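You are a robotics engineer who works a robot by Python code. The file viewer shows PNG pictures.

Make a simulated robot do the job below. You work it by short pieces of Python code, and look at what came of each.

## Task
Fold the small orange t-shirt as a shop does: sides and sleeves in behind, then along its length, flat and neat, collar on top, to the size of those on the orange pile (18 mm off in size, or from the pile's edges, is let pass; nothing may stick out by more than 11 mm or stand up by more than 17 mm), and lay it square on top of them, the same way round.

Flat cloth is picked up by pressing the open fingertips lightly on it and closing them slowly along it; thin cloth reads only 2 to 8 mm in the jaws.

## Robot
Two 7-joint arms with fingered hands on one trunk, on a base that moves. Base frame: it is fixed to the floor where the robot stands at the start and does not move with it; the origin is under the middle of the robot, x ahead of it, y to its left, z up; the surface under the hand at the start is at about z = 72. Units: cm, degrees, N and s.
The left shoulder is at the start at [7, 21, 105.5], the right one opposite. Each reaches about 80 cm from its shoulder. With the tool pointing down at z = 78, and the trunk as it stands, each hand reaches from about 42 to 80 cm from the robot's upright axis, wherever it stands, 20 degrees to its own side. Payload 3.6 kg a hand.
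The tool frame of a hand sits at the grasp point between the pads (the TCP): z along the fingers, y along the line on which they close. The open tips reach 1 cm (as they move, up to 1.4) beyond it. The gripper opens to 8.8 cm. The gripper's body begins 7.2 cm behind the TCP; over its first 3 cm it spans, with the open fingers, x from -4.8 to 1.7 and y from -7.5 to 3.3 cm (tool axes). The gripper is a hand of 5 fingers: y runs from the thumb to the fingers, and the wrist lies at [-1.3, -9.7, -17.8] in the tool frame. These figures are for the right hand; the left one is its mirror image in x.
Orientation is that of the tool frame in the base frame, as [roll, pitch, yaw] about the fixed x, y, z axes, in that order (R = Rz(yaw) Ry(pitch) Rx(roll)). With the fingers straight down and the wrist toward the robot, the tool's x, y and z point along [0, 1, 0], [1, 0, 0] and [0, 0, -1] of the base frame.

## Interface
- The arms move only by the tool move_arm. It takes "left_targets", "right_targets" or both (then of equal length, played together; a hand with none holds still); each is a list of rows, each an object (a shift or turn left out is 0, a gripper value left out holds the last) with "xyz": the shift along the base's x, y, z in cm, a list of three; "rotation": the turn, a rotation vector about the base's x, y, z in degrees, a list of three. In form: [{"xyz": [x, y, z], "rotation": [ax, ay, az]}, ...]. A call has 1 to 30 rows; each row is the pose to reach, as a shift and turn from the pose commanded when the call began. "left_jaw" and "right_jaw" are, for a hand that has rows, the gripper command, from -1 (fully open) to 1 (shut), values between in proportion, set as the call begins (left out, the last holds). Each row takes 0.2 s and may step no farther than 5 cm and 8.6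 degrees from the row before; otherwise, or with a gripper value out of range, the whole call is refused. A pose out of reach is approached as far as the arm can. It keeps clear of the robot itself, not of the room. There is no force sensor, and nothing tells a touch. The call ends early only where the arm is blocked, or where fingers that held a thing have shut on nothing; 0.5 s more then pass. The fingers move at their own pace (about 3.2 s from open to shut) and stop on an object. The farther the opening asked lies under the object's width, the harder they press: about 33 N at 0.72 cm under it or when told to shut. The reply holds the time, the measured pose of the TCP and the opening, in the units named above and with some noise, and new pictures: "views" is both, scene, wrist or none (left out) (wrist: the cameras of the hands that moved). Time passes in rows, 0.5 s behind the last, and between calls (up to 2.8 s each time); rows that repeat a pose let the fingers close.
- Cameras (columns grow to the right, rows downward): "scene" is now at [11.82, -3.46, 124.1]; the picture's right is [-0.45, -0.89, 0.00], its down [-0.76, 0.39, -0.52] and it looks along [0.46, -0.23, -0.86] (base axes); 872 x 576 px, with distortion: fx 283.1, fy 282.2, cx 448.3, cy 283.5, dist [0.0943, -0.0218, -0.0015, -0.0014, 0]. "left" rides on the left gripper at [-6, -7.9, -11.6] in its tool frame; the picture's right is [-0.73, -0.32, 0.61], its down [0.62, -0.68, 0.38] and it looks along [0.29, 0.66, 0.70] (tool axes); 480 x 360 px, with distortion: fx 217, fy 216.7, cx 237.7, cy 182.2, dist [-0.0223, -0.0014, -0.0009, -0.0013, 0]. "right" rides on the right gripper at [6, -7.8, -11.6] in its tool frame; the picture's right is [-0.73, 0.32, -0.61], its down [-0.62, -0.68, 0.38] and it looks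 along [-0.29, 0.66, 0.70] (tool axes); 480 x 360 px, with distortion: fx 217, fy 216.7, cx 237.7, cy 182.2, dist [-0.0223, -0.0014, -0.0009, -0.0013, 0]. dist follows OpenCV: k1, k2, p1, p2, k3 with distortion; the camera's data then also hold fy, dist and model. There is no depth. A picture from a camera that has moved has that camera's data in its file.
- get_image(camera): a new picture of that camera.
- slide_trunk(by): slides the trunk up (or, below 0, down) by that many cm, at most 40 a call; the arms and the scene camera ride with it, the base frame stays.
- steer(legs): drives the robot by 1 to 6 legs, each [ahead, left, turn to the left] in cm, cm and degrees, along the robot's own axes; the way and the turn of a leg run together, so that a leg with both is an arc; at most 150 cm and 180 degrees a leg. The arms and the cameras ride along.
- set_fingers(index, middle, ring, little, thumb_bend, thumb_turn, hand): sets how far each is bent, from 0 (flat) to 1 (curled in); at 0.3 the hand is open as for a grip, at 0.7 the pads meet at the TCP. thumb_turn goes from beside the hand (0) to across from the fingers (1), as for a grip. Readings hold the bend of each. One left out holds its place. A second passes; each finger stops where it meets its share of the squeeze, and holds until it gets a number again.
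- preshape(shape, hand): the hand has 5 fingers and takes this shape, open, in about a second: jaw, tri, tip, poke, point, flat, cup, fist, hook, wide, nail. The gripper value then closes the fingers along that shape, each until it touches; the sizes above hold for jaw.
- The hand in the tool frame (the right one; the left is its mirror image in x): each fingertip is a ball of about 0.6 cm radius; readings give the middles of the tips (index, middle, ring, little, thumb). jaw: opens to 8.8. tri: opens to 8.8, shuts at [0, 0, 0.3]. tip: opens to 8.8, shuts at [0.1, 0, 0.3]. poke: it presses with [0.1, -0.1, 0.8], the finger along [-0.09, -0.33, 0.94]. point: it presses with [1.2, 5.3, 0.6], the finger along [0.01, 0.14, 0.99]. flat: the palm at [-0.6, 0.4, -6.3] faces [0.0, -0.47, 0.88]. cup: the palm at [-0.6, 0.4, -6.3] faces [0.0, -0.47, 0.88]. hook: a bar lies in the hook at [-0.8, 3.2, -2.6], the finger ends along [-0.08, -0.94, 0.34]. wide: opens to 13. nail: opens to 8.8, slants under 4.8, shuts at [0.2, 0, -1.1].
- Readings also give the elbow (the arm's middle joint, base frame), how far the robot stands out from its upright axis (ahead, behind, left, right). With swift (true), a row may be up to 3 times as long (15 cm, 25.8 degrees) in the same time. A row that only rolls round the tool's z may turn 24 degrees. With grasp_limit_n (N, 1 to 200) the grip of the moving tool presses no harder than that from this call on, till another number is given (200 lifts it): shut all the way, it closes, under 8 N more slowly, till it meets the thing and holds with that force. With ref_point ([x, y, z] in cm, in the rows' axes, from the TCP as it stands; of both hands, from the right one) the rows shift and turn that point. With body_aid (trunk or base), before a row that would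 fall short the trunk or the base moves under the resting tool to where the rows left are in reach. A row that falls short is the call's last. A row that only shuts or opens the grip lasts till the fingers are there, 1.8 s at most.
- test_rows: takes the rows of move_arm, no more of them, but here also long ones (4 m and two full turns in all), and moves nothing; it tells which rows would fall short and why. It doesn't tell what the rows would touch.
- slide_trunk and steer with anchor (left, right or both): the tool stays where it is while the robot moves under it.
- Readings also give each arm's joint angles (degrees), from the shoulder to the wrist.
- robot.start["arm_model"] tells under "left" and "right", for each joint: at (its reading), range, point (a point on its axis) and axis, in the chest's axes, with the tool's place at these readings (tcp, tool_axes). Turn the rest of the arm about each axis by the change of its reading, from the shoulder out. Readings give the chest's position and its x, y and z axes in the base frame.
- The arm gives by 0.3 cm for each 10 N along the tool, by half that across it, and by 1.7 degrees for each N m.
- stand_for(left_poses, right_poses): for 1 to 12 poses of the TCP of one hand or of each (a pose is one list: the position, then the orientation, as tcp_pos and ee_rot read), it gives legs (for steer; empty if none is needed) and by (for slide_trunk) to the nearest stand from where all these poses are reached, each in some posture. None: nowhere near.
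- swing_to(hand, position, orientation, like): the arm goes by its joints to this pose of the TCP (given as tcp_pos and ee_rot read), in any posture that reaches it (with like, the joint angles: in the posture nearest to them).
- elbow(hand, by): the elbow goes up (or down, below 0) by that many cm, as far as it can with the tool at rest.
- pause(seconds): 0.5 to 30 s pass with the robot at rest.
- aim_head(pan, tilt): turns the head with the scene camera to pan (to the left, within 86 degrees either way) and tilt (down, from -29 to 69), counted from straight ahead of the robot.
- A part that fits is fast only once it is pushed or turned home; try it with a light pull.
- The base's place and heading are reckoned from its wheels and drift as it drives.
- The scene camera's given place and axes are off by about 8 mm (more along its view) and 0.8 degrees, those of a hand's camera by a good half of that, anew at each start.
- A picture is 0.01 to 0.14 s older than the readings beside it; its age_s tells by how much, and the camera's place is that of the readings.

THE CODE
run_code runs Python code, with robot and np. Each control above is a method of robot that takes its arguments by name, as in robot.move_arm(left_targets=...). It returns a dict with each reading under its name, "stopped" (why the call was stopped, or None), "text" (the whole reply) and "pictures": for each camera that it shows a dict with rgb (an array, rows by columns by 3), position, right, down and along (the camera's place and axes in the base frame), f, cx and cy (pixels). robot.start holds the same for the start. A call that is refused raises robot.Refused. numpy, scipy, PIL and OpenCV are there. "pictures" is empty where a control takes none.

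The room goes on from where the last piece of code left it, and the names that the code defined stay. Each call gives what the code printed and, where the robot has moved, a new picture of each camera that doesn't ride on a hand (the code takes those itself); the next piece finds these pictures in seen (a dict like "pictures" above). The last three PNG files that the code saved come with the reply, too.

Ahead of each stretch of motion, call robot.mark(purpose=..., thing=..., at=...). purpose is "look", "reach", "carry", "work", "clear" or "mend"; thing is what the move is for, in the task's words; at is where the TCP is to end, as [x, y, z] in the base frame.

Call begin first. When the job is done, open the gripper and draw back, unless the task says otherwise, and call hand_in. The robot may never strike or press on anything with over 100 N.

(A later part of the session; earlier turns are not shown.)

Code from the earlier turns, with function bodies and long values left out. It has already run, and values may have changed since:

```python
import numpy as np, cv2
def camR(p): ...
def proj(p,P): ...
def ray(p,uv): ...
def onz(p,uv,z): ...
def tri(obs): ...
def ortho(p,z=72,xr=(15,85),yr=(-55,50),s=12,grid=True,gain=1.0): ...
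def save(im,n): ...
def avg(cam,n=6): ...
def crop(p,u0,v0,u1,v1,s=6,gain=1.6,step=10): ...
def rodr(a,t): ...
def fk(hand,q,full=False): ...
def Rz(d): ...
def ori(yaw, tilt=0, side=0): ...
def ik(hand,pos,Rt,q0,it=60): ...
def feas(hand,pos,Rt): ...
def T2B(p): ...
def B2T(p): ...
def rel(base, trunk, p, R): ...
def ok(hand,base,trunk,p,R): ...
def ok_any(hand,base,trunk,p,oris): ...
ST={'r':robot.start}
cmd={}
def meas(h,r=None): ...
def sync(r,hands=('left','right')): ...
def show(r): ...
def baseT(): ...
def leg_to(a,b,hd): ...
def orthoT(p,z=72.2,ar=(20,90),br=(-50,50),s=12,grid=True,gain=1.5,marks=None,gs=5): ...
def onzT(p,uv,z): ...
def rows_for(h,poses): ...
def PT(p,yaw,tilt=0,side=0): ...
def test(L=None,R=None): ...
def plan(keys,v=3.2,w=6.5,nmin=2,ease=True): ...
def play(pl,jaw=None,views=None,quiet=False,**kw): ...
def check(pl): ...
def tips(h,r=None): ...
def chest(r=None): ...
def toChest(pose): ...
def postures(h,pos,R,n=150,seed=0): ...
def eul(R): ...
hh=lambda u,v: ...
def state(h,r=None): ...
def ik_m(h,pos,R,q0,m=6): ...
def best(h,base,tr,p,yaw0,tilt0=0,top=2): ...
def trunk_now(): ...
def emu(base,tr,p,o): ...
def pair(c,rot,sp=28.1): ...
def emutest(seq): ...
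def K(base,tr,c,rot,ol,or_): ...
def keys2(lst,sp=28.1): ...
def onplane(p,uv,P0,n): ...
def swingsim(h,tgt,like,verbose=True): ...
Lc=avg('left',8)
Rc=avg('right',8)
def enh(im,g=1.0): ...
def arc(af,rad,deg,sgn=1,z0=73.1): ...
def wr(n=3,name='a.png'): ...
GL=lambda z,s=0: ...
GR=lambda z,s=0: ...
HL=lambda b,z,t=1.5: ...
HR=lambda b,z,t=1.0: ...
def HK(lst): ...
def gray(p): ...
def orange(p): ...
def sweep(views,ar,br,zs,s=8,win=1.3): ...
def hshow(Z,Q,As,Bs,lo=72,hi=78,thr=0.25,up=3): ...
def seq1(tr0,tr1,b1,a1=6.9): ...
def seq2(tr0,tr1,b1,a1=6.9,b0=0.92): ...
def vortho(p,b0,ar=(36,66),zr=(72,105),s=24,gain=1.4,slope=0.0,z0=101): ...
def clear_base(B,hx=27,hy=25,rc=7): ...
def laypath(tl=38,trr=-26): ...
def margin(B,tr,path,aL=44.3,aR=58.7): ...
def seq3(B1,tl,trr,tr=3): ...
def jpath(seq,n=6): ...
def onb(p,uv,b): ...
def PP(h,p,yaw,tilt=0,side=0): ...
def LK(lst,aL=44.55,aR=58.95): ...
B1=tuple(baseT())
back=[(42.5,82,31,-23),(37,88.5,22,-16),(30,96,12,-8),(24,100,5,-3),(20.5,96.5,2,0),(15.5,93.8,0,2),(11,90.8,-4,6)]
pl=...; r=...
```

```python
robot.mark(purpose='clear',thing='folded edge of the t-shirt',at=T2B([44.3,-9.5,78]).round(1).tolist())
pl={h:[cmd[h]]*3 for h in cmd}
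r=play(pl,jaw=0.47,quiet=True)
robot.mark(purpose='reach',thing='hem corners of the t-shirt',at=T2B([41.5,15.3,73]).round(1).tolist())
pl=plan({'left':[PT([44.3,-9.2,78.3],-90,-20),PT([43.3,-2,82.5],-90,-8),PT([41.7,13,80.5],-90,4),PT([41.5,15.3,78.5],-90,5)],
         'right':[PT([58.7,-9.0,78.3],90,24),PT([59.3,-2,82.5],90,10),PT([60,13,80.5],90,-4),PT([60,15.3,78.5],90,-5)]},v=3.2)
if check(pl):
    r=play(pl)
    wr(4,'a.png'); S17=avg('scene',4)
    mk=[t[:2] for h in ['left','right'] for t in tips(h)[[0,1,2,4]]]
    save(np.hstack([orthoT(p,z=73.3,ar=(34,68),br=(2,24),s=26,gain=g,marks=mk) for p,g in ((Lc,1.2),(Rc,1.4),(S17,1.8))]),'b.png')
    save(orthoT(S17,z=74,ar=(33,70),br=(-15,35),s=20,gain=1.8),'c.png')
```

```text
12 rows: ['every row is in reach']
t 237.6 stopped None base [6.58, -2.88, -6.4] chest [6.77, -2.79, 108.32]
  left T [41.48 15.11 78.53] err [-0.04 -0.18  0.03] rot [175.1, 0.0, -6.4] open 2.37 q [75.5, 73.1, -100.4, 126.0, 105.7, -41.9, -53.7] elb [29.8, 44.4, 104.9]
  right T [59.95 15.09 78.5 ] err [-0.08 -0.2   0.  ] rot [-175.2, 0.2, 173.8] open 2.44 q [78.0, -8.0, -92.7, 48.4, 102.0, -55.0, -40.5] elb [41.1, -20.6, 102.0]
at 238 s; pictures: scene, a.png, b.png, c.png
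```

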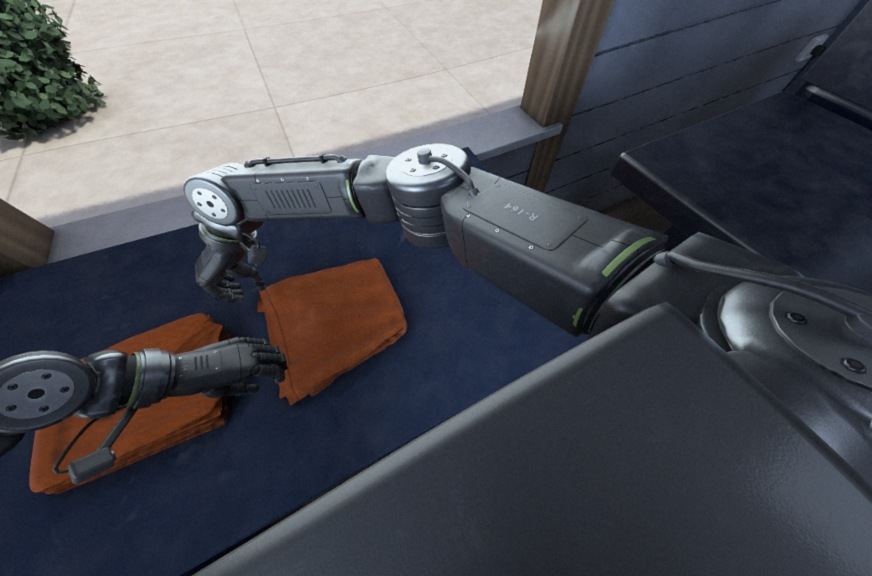

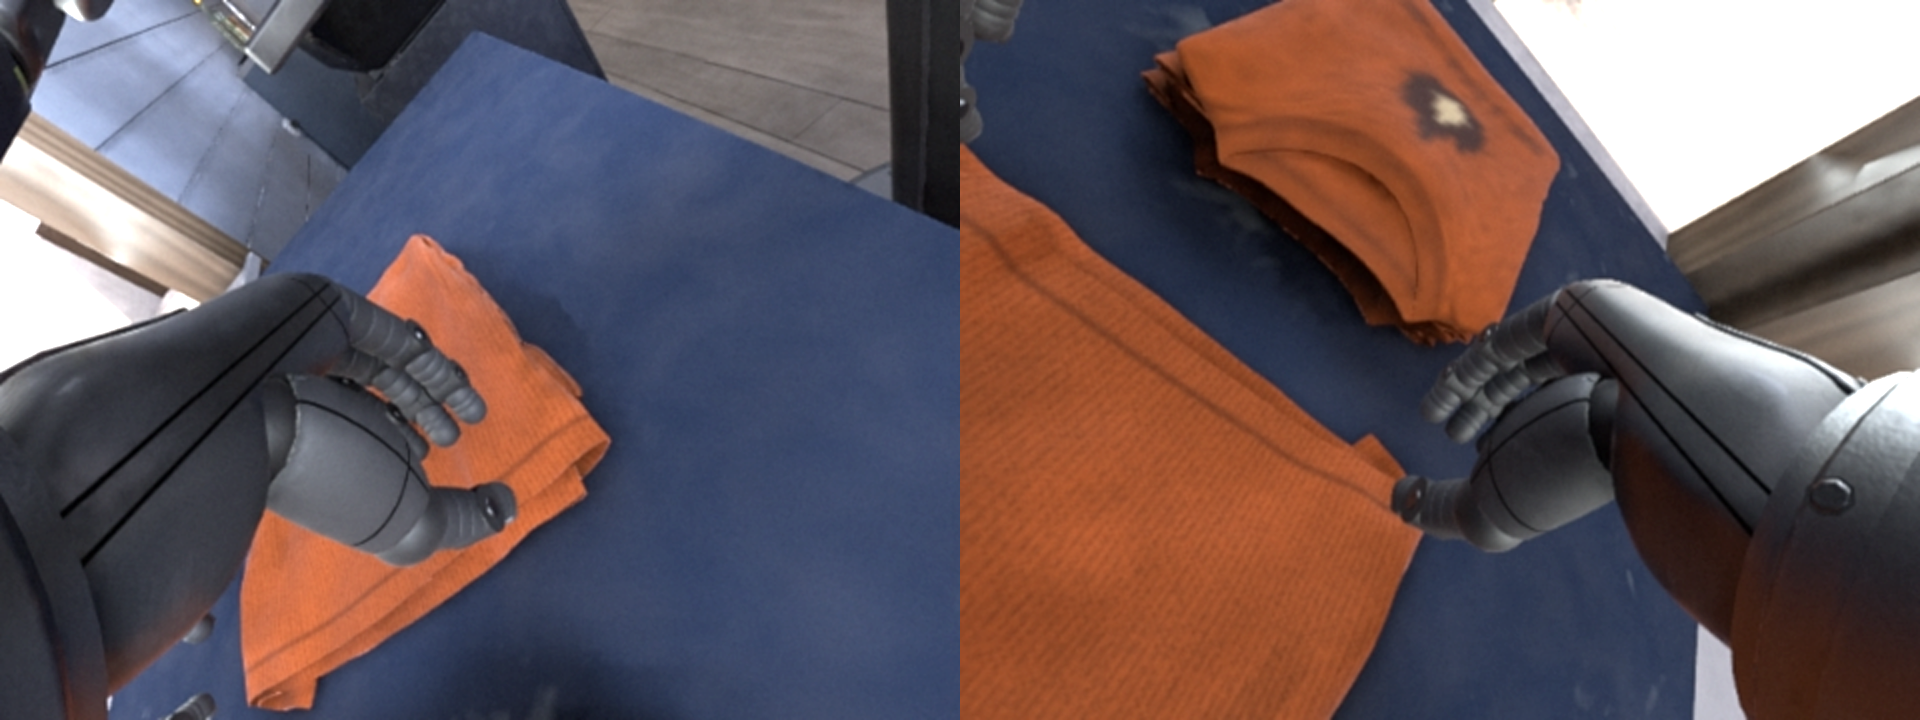

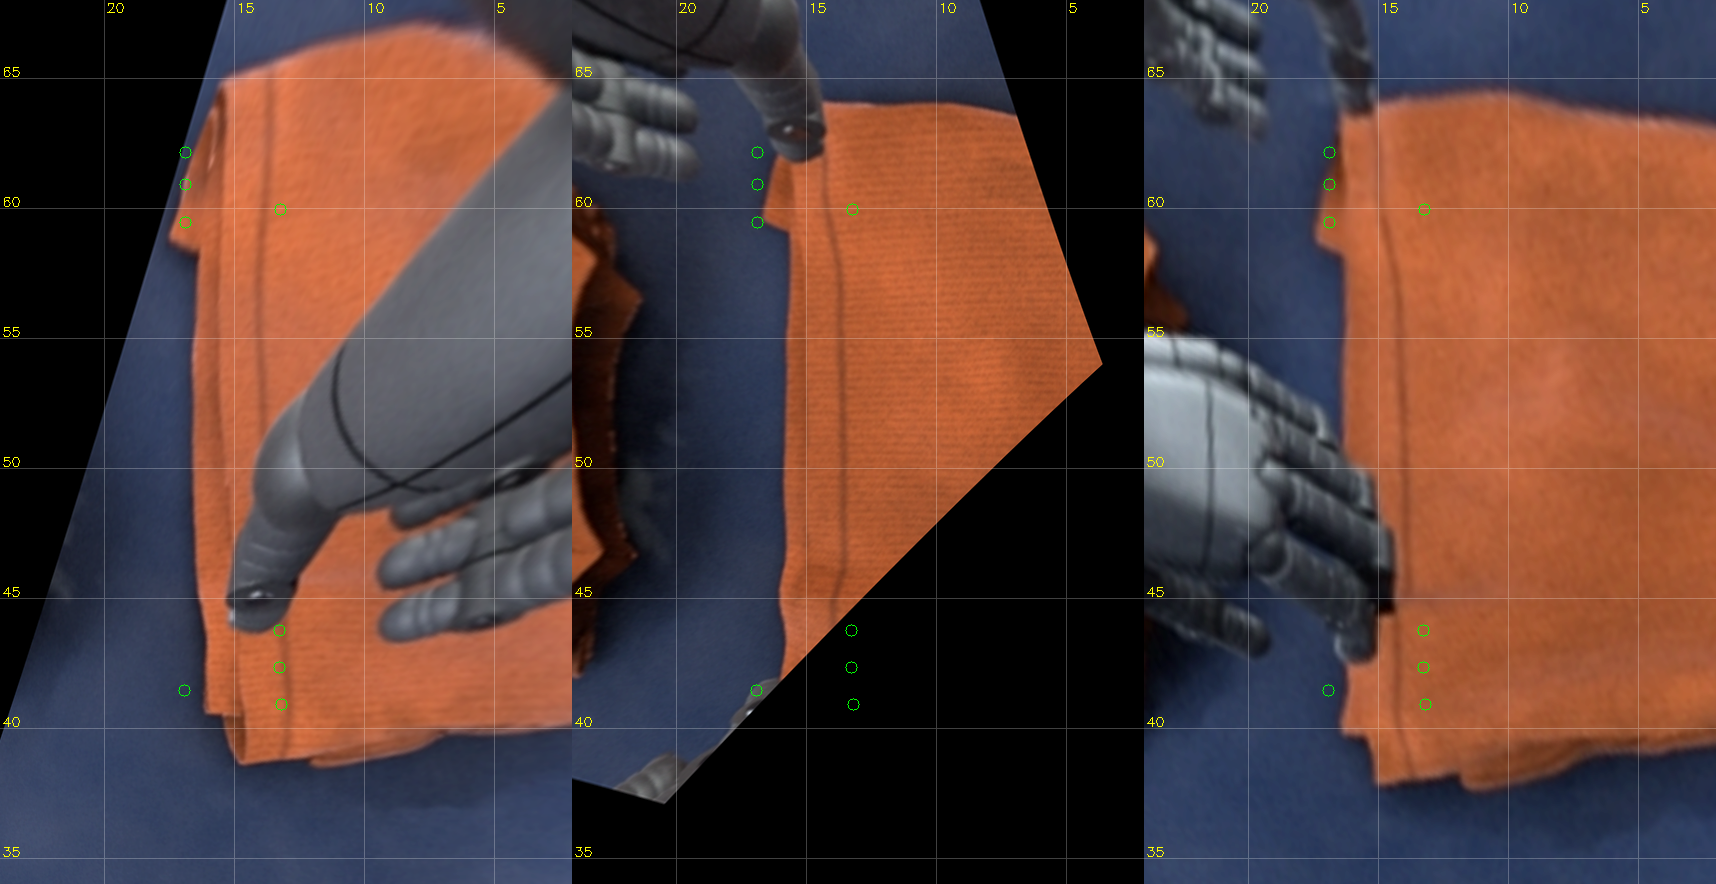

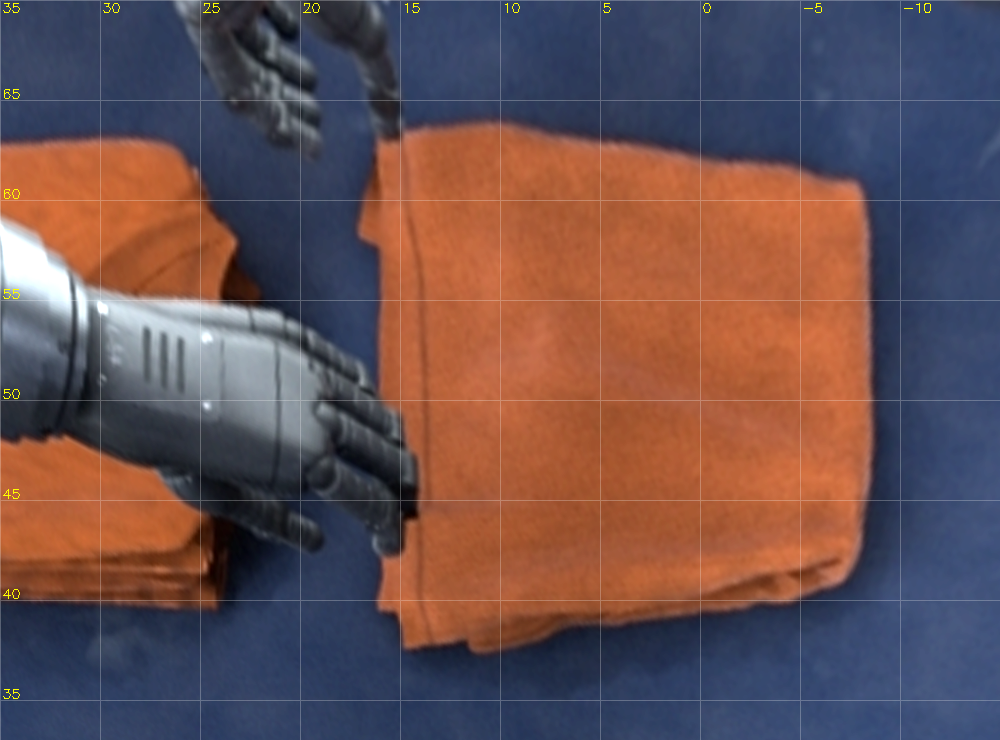

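```python
pl=plan({'left':[PT([41.5,15.5,75.5],-90,5),PT([41.5,15.5,73.05],-90,5)],'right':[PT([60.4,15.8,75.5],90,-5),PT([60.4,15.8,73.08],90,-5)]},v=1.4)
r=play(pl,quiet=True)
for h in ['left','right']: print(h,state(h))
n=7
pl={'left':[PT([41.5,15.5-0.5*min(1,(i+1)/5),73.05],-90,5+5*min(1,(i+1)/6)) for i in range(n)],
    'right':[PT([60.4,15.8-0.5*min(1,(i+1)/5),73.08],90,-5-5*min(1,(i+1)/6)) for i in range(n)]}
r=play(pl,jaw=1,grasp_limit_n=9)
for h in ['left','right']: print(h,state(h))
robot.mark(purpose='mend',thing='length fold of the t-shirt, opened again',at=T2B([41.5,-30,74]).round(1).tolist())
pl=plan({'left':[PT([41.5,14,77],-90,10),PT([41.5,9,82],-90,8)],'right':[PT([60.4,14.3,77],90,-10),PT([60.4,9.3,82],90,-7)]},v=2.0)
r=play(pl)
wr(3,'a.png'); S18=avg('scene',3)
save(crop(S18,200,200,440,420,s=5,gain=2.0),'b.png')
```

```text
left dz 0.14 tipz [73.09 72.99 73.37 72.82] bend [0.6, 0.6, 0.59, 0.59, 0.6, 1.0] rot [175.0, 0.0, -6.4]
right dz 0.13 tipz [72.72 72.7  73.02 73.17] bend [0.6, 0.59, 0.6, 0.6, 0.59, 1.0] rot [-175.2, 0.1, 173.8]
t 241.1 stopped None base [6.58, -2.88, -6.4] chest [6.69, -2.79, 108.45]
  left T [41.48 14.79 73.26] err [-0.05 -0.21  0.21] rot [170.0, -0.1, -6.0] open 0.0 q [66.2, 70.3, -101.6, 118.4, 113.8, -33.8, -69.5] elb [30.3, 43.7, 102.7]
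  right T [60.45 15.12 73.23] err [ 0.03 -0.18  0.15] rot [-170.1, 0.0, 173.9] open 0.0 q [72.3, -18.6, -92.7, 27.6, 100.5, -57.6, -50.7] elb [39.1, -14.9, 99.8]
left dz 0.21 tipz [73.   73.   73.27 72.77] bend [0.66, 0.69, 0.72, 0.72, 0.7, 1.0] rot [170.0, -0.1, -6.0]
right dz 0.15 tipz [72.78 72.73 73.26 73.06] bend [0.69, 0.7, 0.72, 0.72, 0.7, 1.0] rot [-170.1, 0.0, 173.9]
t 243.3 stopped None base [6.58, -2.88, -6.4] chest [6.78, -2.83, 108.38]
  left T [41.47  8.85 82.08] err [-0.05 -0.14  0.08] rot [171.8, -0.1, -6.2] open 0.0 q [80.2, 65.7, -100.4, 130.3, 100.8, -38.5, -38.7] elb [33.3, 42.3, 105.3]
  right T [60.35  9.12 82.07] err [-0.07 -0.18  0.07] rot [-173.0, 0.2, 173.7] open 0.0 q [83.3, 3.5, -93.6, 63.1, 102.7, -57.7, -35.7] elb [41.7, -26.8, 104.6]
at 244 s; pictures: scene, a.png, b.png
```

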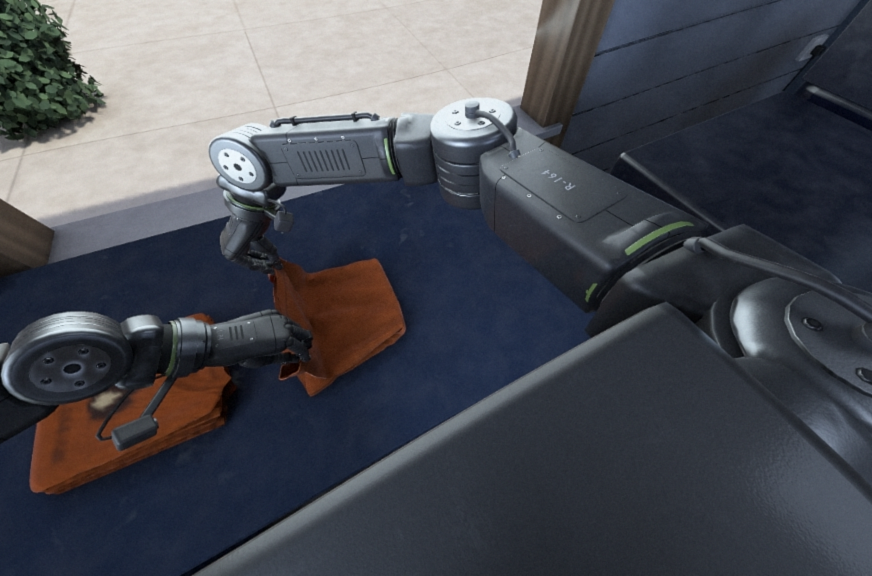

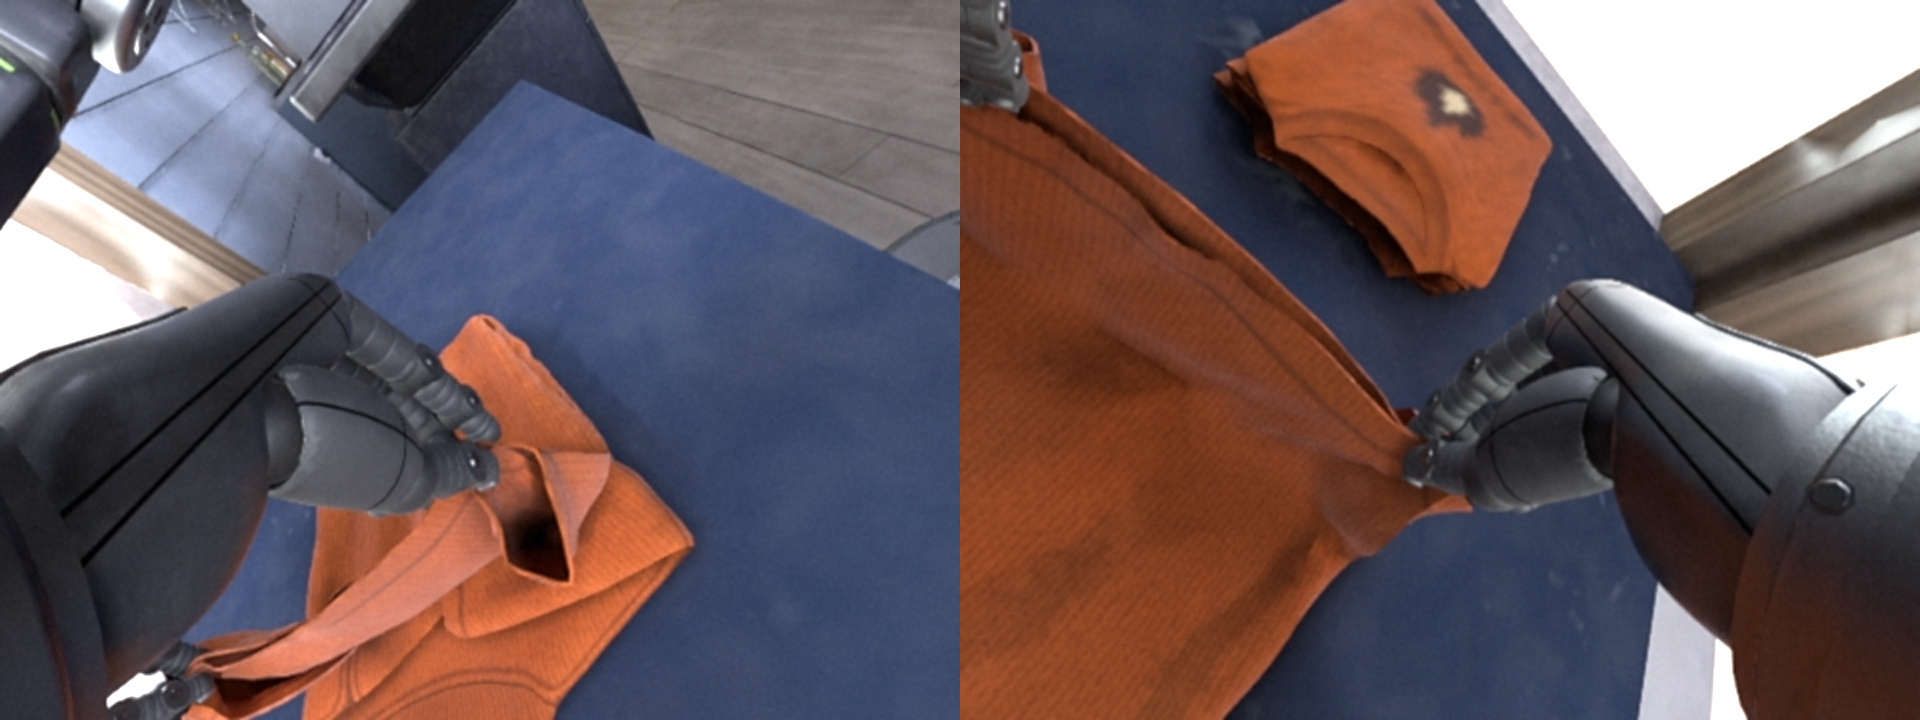

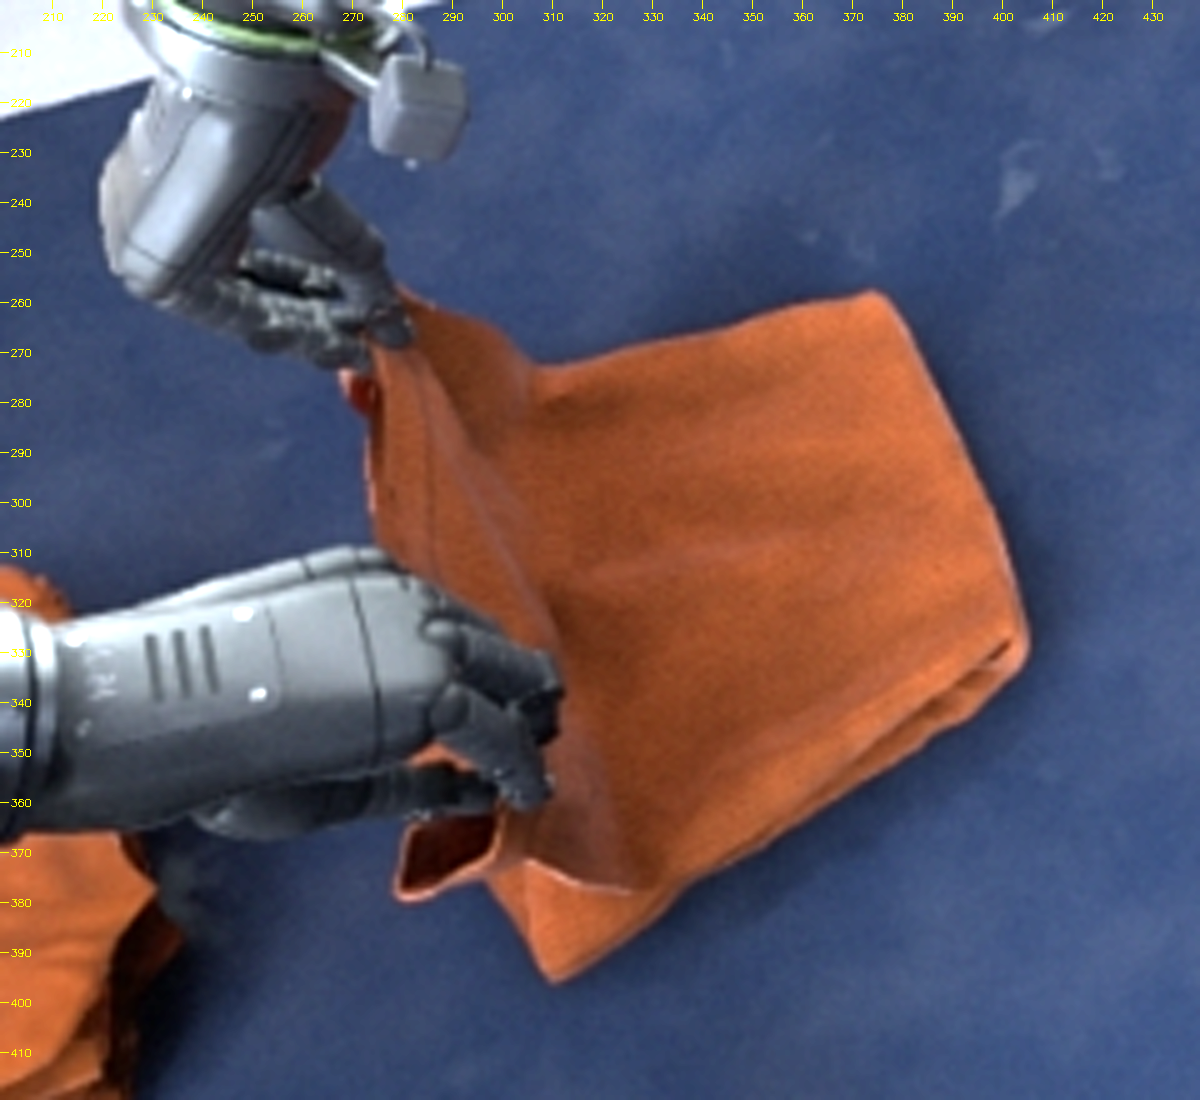

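```python
def U(lst,aL=41.5,aR=60.4): return {'left':[PT([aL,b,z],-90,tl) for b,z,tl,tr in lst],'right':[PT([aR,b,z],90,tr) for b,z,tl,tr in lst]}
for tl in (-8,-4,0):
    pl=plan(U([(1,88,5,-3),(-10,90,2,3),(-20,85.5,0,8),(-27.5,78.5,tl/2,14),(-31.3,74.2,tl,18)]),v=2.6)
    if check(pl): break
else: pl=None
if pl:
    r=play(pl)
    wr(3,'a.png'); S19=avg('scene',3)
    save(orthoT(S19,z=73,ar=(30,72),br=(-40,30),s=18,gain=1.8),'b.png')
```

```text
21 rows: ["left hand would fall short: row 21 (row 21: the arm would meet the robot's body; short by 0.6 cm and 0.0 degrees; no clear posture reaches the last pose from here; it does with the base -7.1 cm ahead and -7.1 to the left; it does with the tool turned by [-12.0, -9.0, -2.0] degrees about the base axes; with body_aid the robot looks for a place from which the rows are in reach)"]
21 rows: ['every row is in reach']
t 249.7 stopped None base [6.58, -2.88, -6.4] chest [6.73, -3.2, 108.38]
  left T [ 41.45 -31.48  74.19] err [-0.06 -0.18 -0.01] rot [-176.2, 0.0, -6.3] open 0.0 q [64.2, -19.3, -93.2, 67.4, 66.5, -52.6, -2.4] elb [39.3, 1.7, 96.1]
  right T [ 60.36 -31.52  74.22] err [-0.06 -0.21  0.02] rot [162.1, -0.1, 173.6] open 0.0 q [59.8, 48.4, -73.9, 51.4, 135.3, -78.1, -103.4] elb [28.6, -47.6, 97.8]
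at 251 s; pictures: scene, a.png, b.png
```

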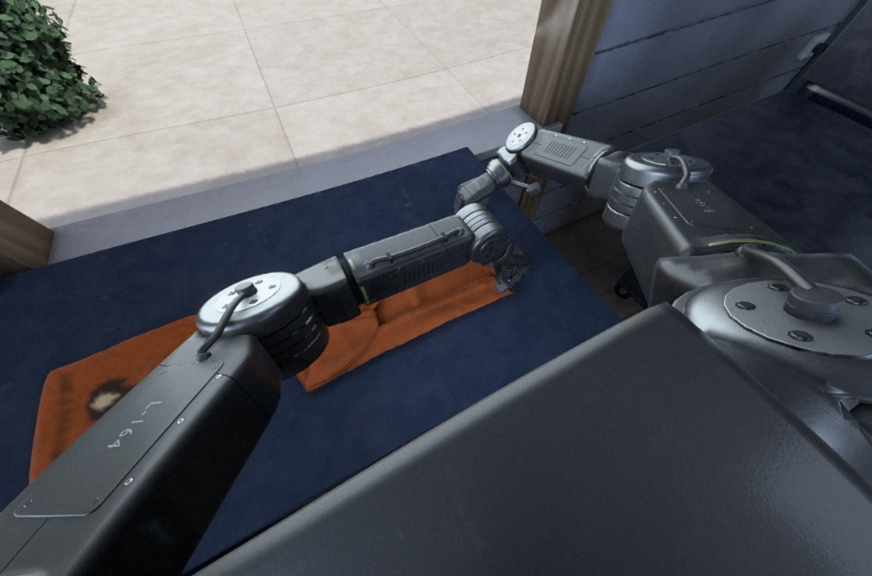

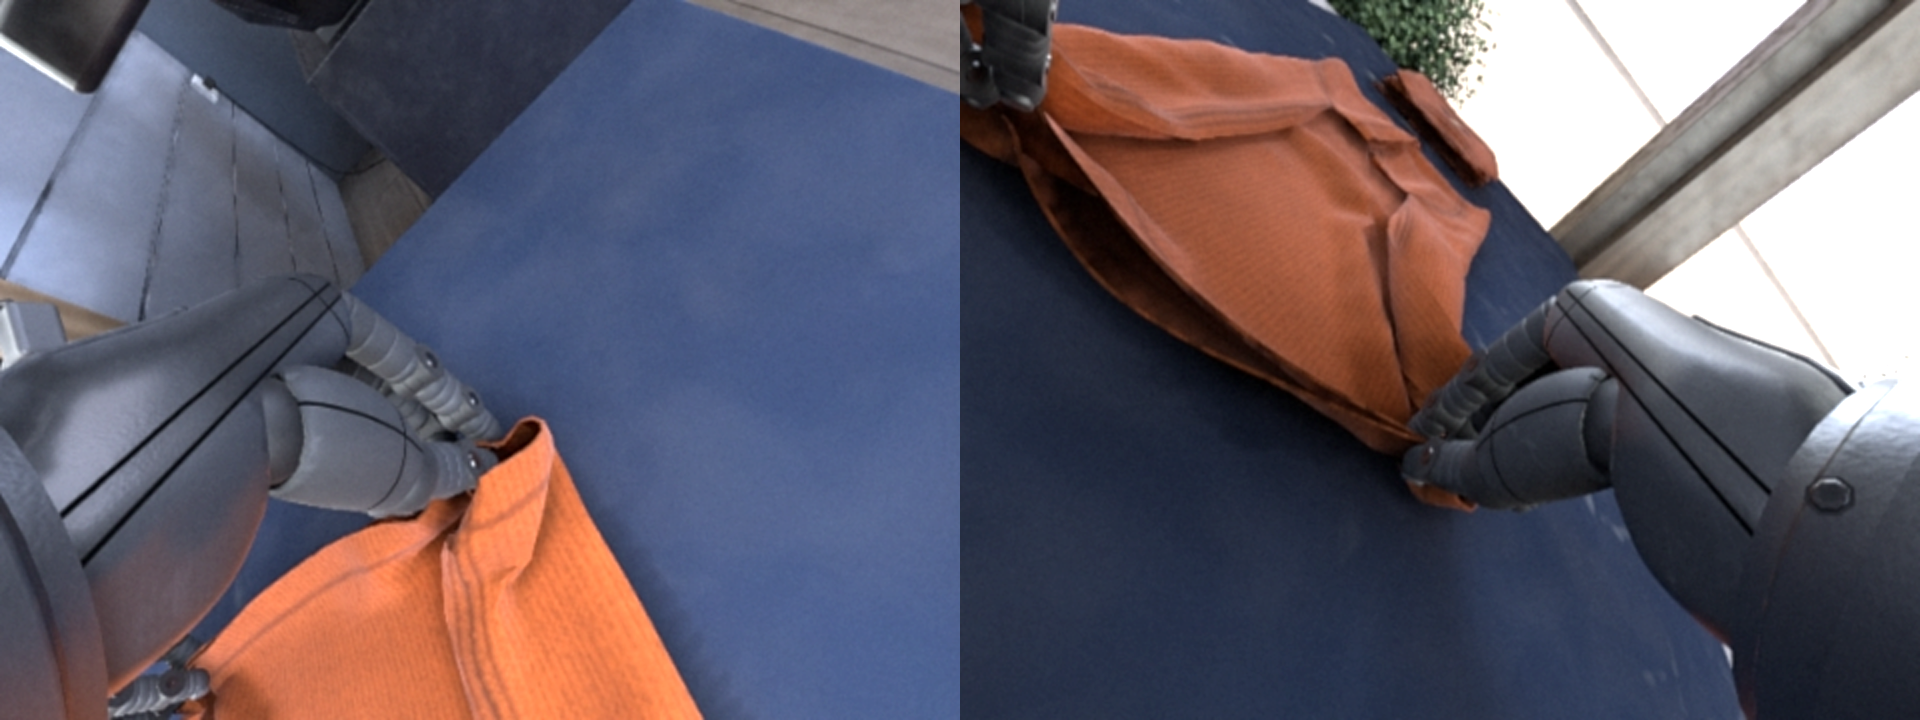

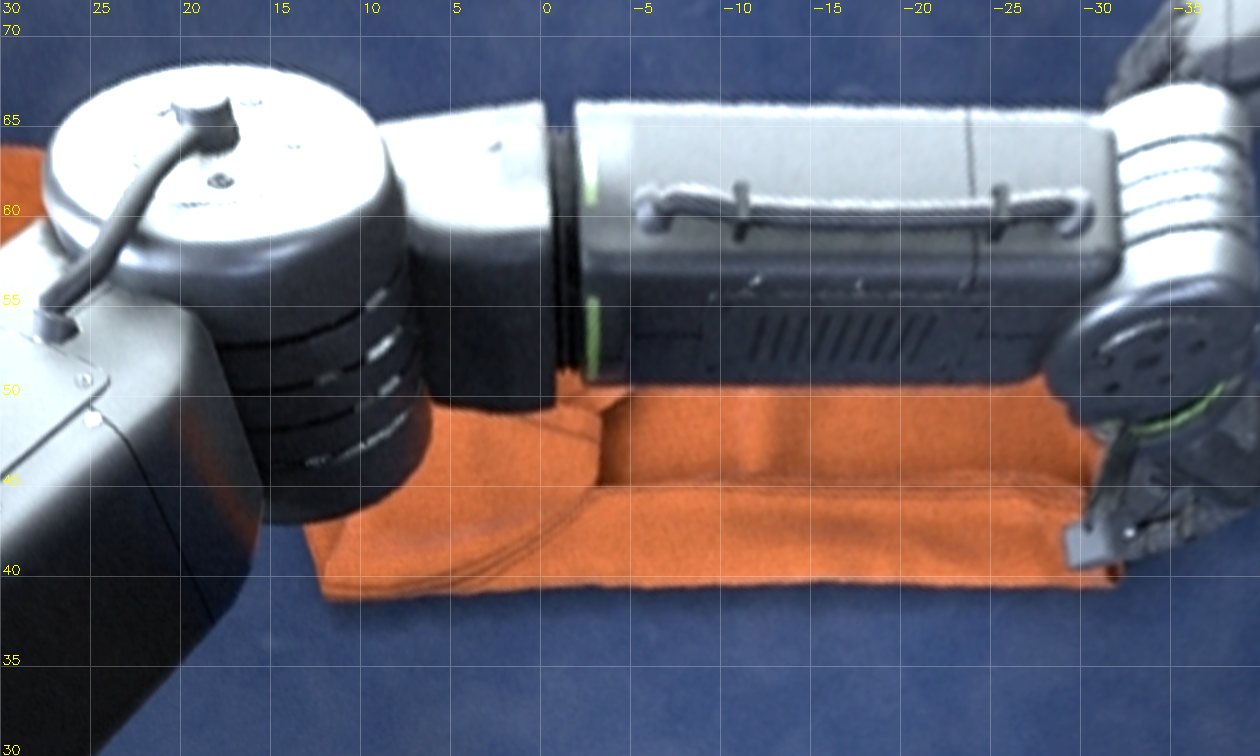

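```python
robot.mark(purpose='clear',thing='hem of the t-shirt',at=T2B([41.5,-32,78]).round(1).tolist())
r=play({h:[cmd[h]]*3 for h in cmd},jaw=0.4,quiet=True)
robot.mark(purpose='reach',thing='sleeves and side flaps of the t-shirt',at=T2B([50,6,85]).round(1).tolist())
pl=plan({'left':[PT([41.5,-31.6,78],-90,-3),PT([43,-22,84],-90,0),PT([47,14,86],-90,0)],
         'right':[PT([60.4,-32,78],90,15),PT([58,-31,82],90,8),PT([54,-30,84],90,0)]},v=4.0)
if check(pl):
    r=play(pl)
    wr(4,'a.png'); S20=avg('scene',5)
    save(orthoT(S20,z=73,ar=(32,70),br=(-38,26),s=24,gain=1.8),'b.png')
```

```text
15 rows: ['every row is in reach']
t 255.8 stopped None base [6.58, -2.88, -6.4] chest [6.71, -2.99, 108.43]
  left T [46.94 13.89 86.05] err [-0.07 -0.1   0.05] rot [-179.8, -0.1, -6.2] open 2.78 q [68.0, 64.5, -72.9, 120.3, 103.6, -62.9, -41.3] elb [33.3, 42.0, 103.4]
  right T [ 53.92 -30.1   84.1 ] err [-0.09 -0.09  0.1 ] rot [-180.0, -0.1, 173.6] open 2.6 q [73.6, 67.5, -80.2, 94.7, 118.0, -69.9, -70.5] elb [22.1, -53.2, 104.8]
at 256 s; pictures: scene, a.png, b.png
```

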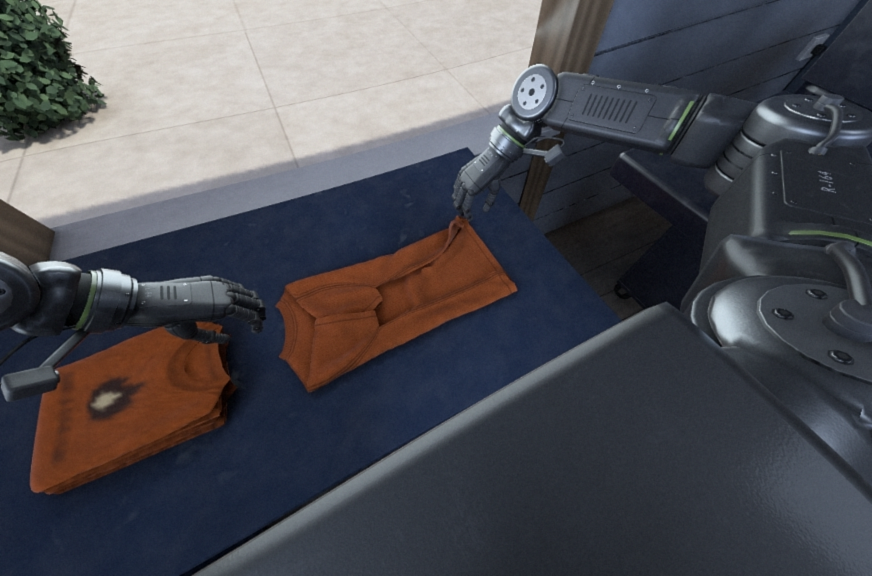

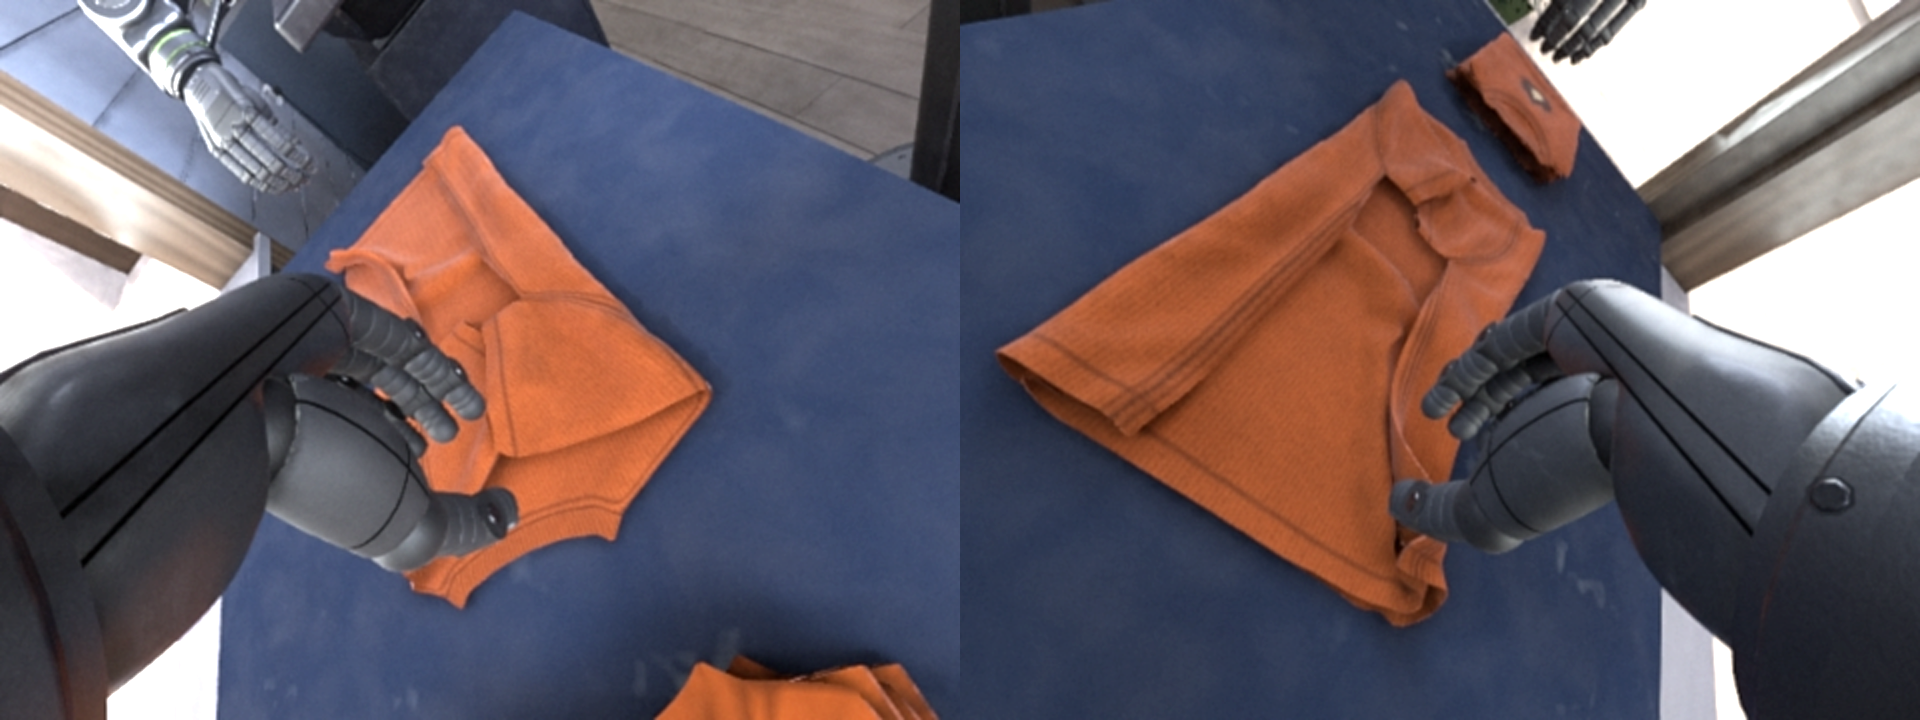

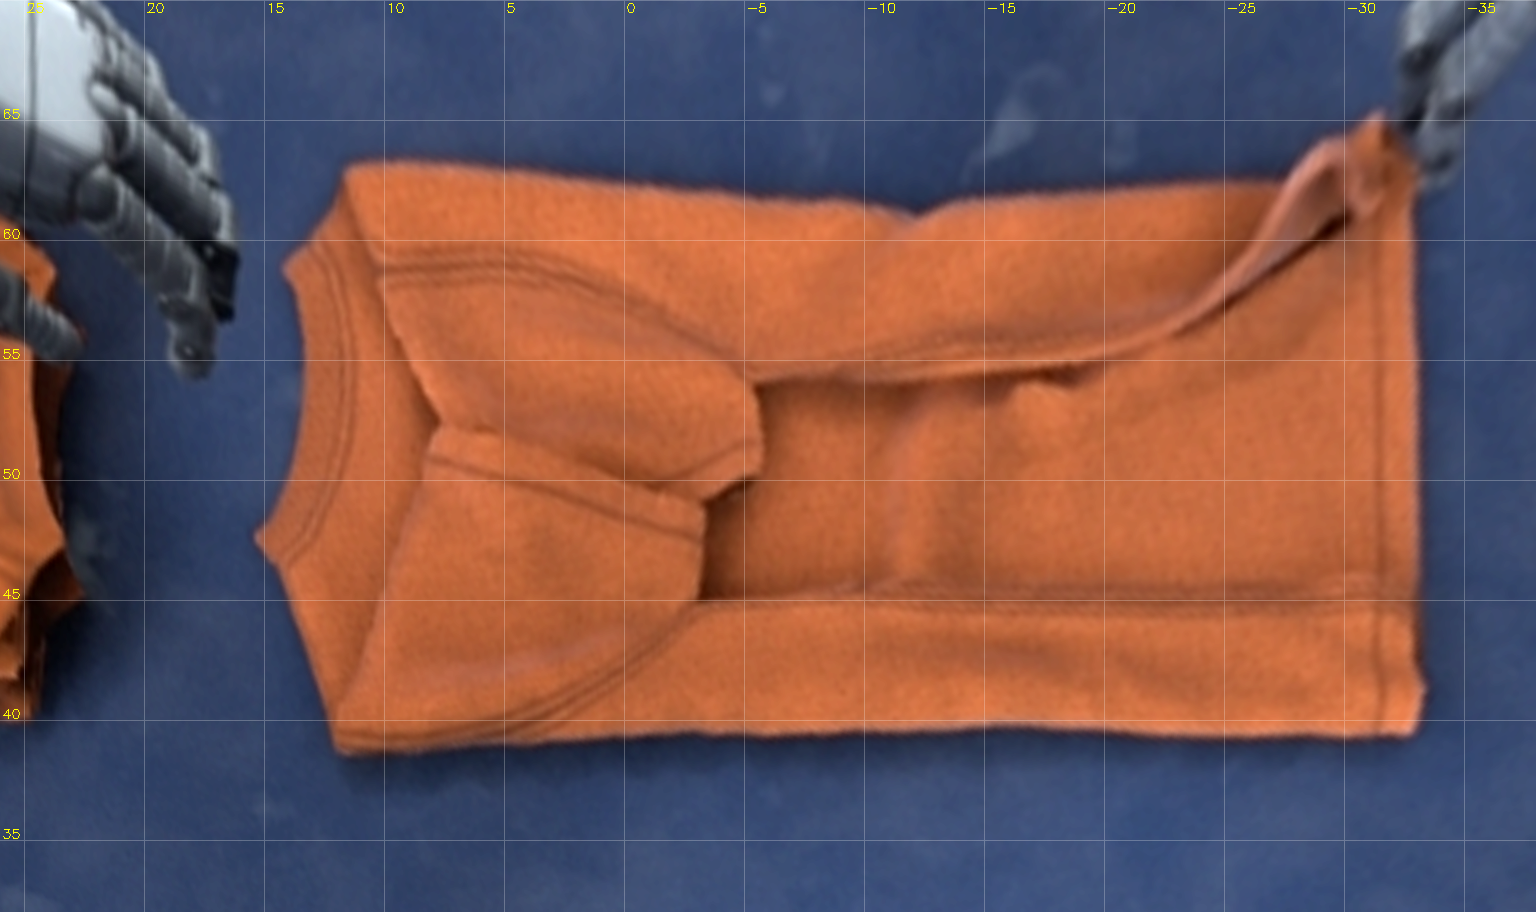

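```python
L20,R20=Lc,Rc
save(np.hstack([crop(R20,170,170,280,330,s=6,gain=1.5),crop(S20,400,195,490,285,s=10,gain=2.2)[:960] if False else cv2.copyMakeBorder(crop(S20,400,195,490,285,s=10,gain=2.2),0,60,0,0,cv2.BORDER_CONSTANT)]),'a.png')
save(np.hstack([orthoT(L20,z=72.8,ar=(34,68),br=(-14,20),s=24,gain=1.2),orthoT(R20,z=72.8,ar=(34,68),br=(-38,-4),s=24,gain=1.5)]),'b.png')
save(crop(L20,150,110,230,180,s=10,gain=1.2),'c.png')
```

```text
at 256 s; pictures: a.png, b.png, c.png
```

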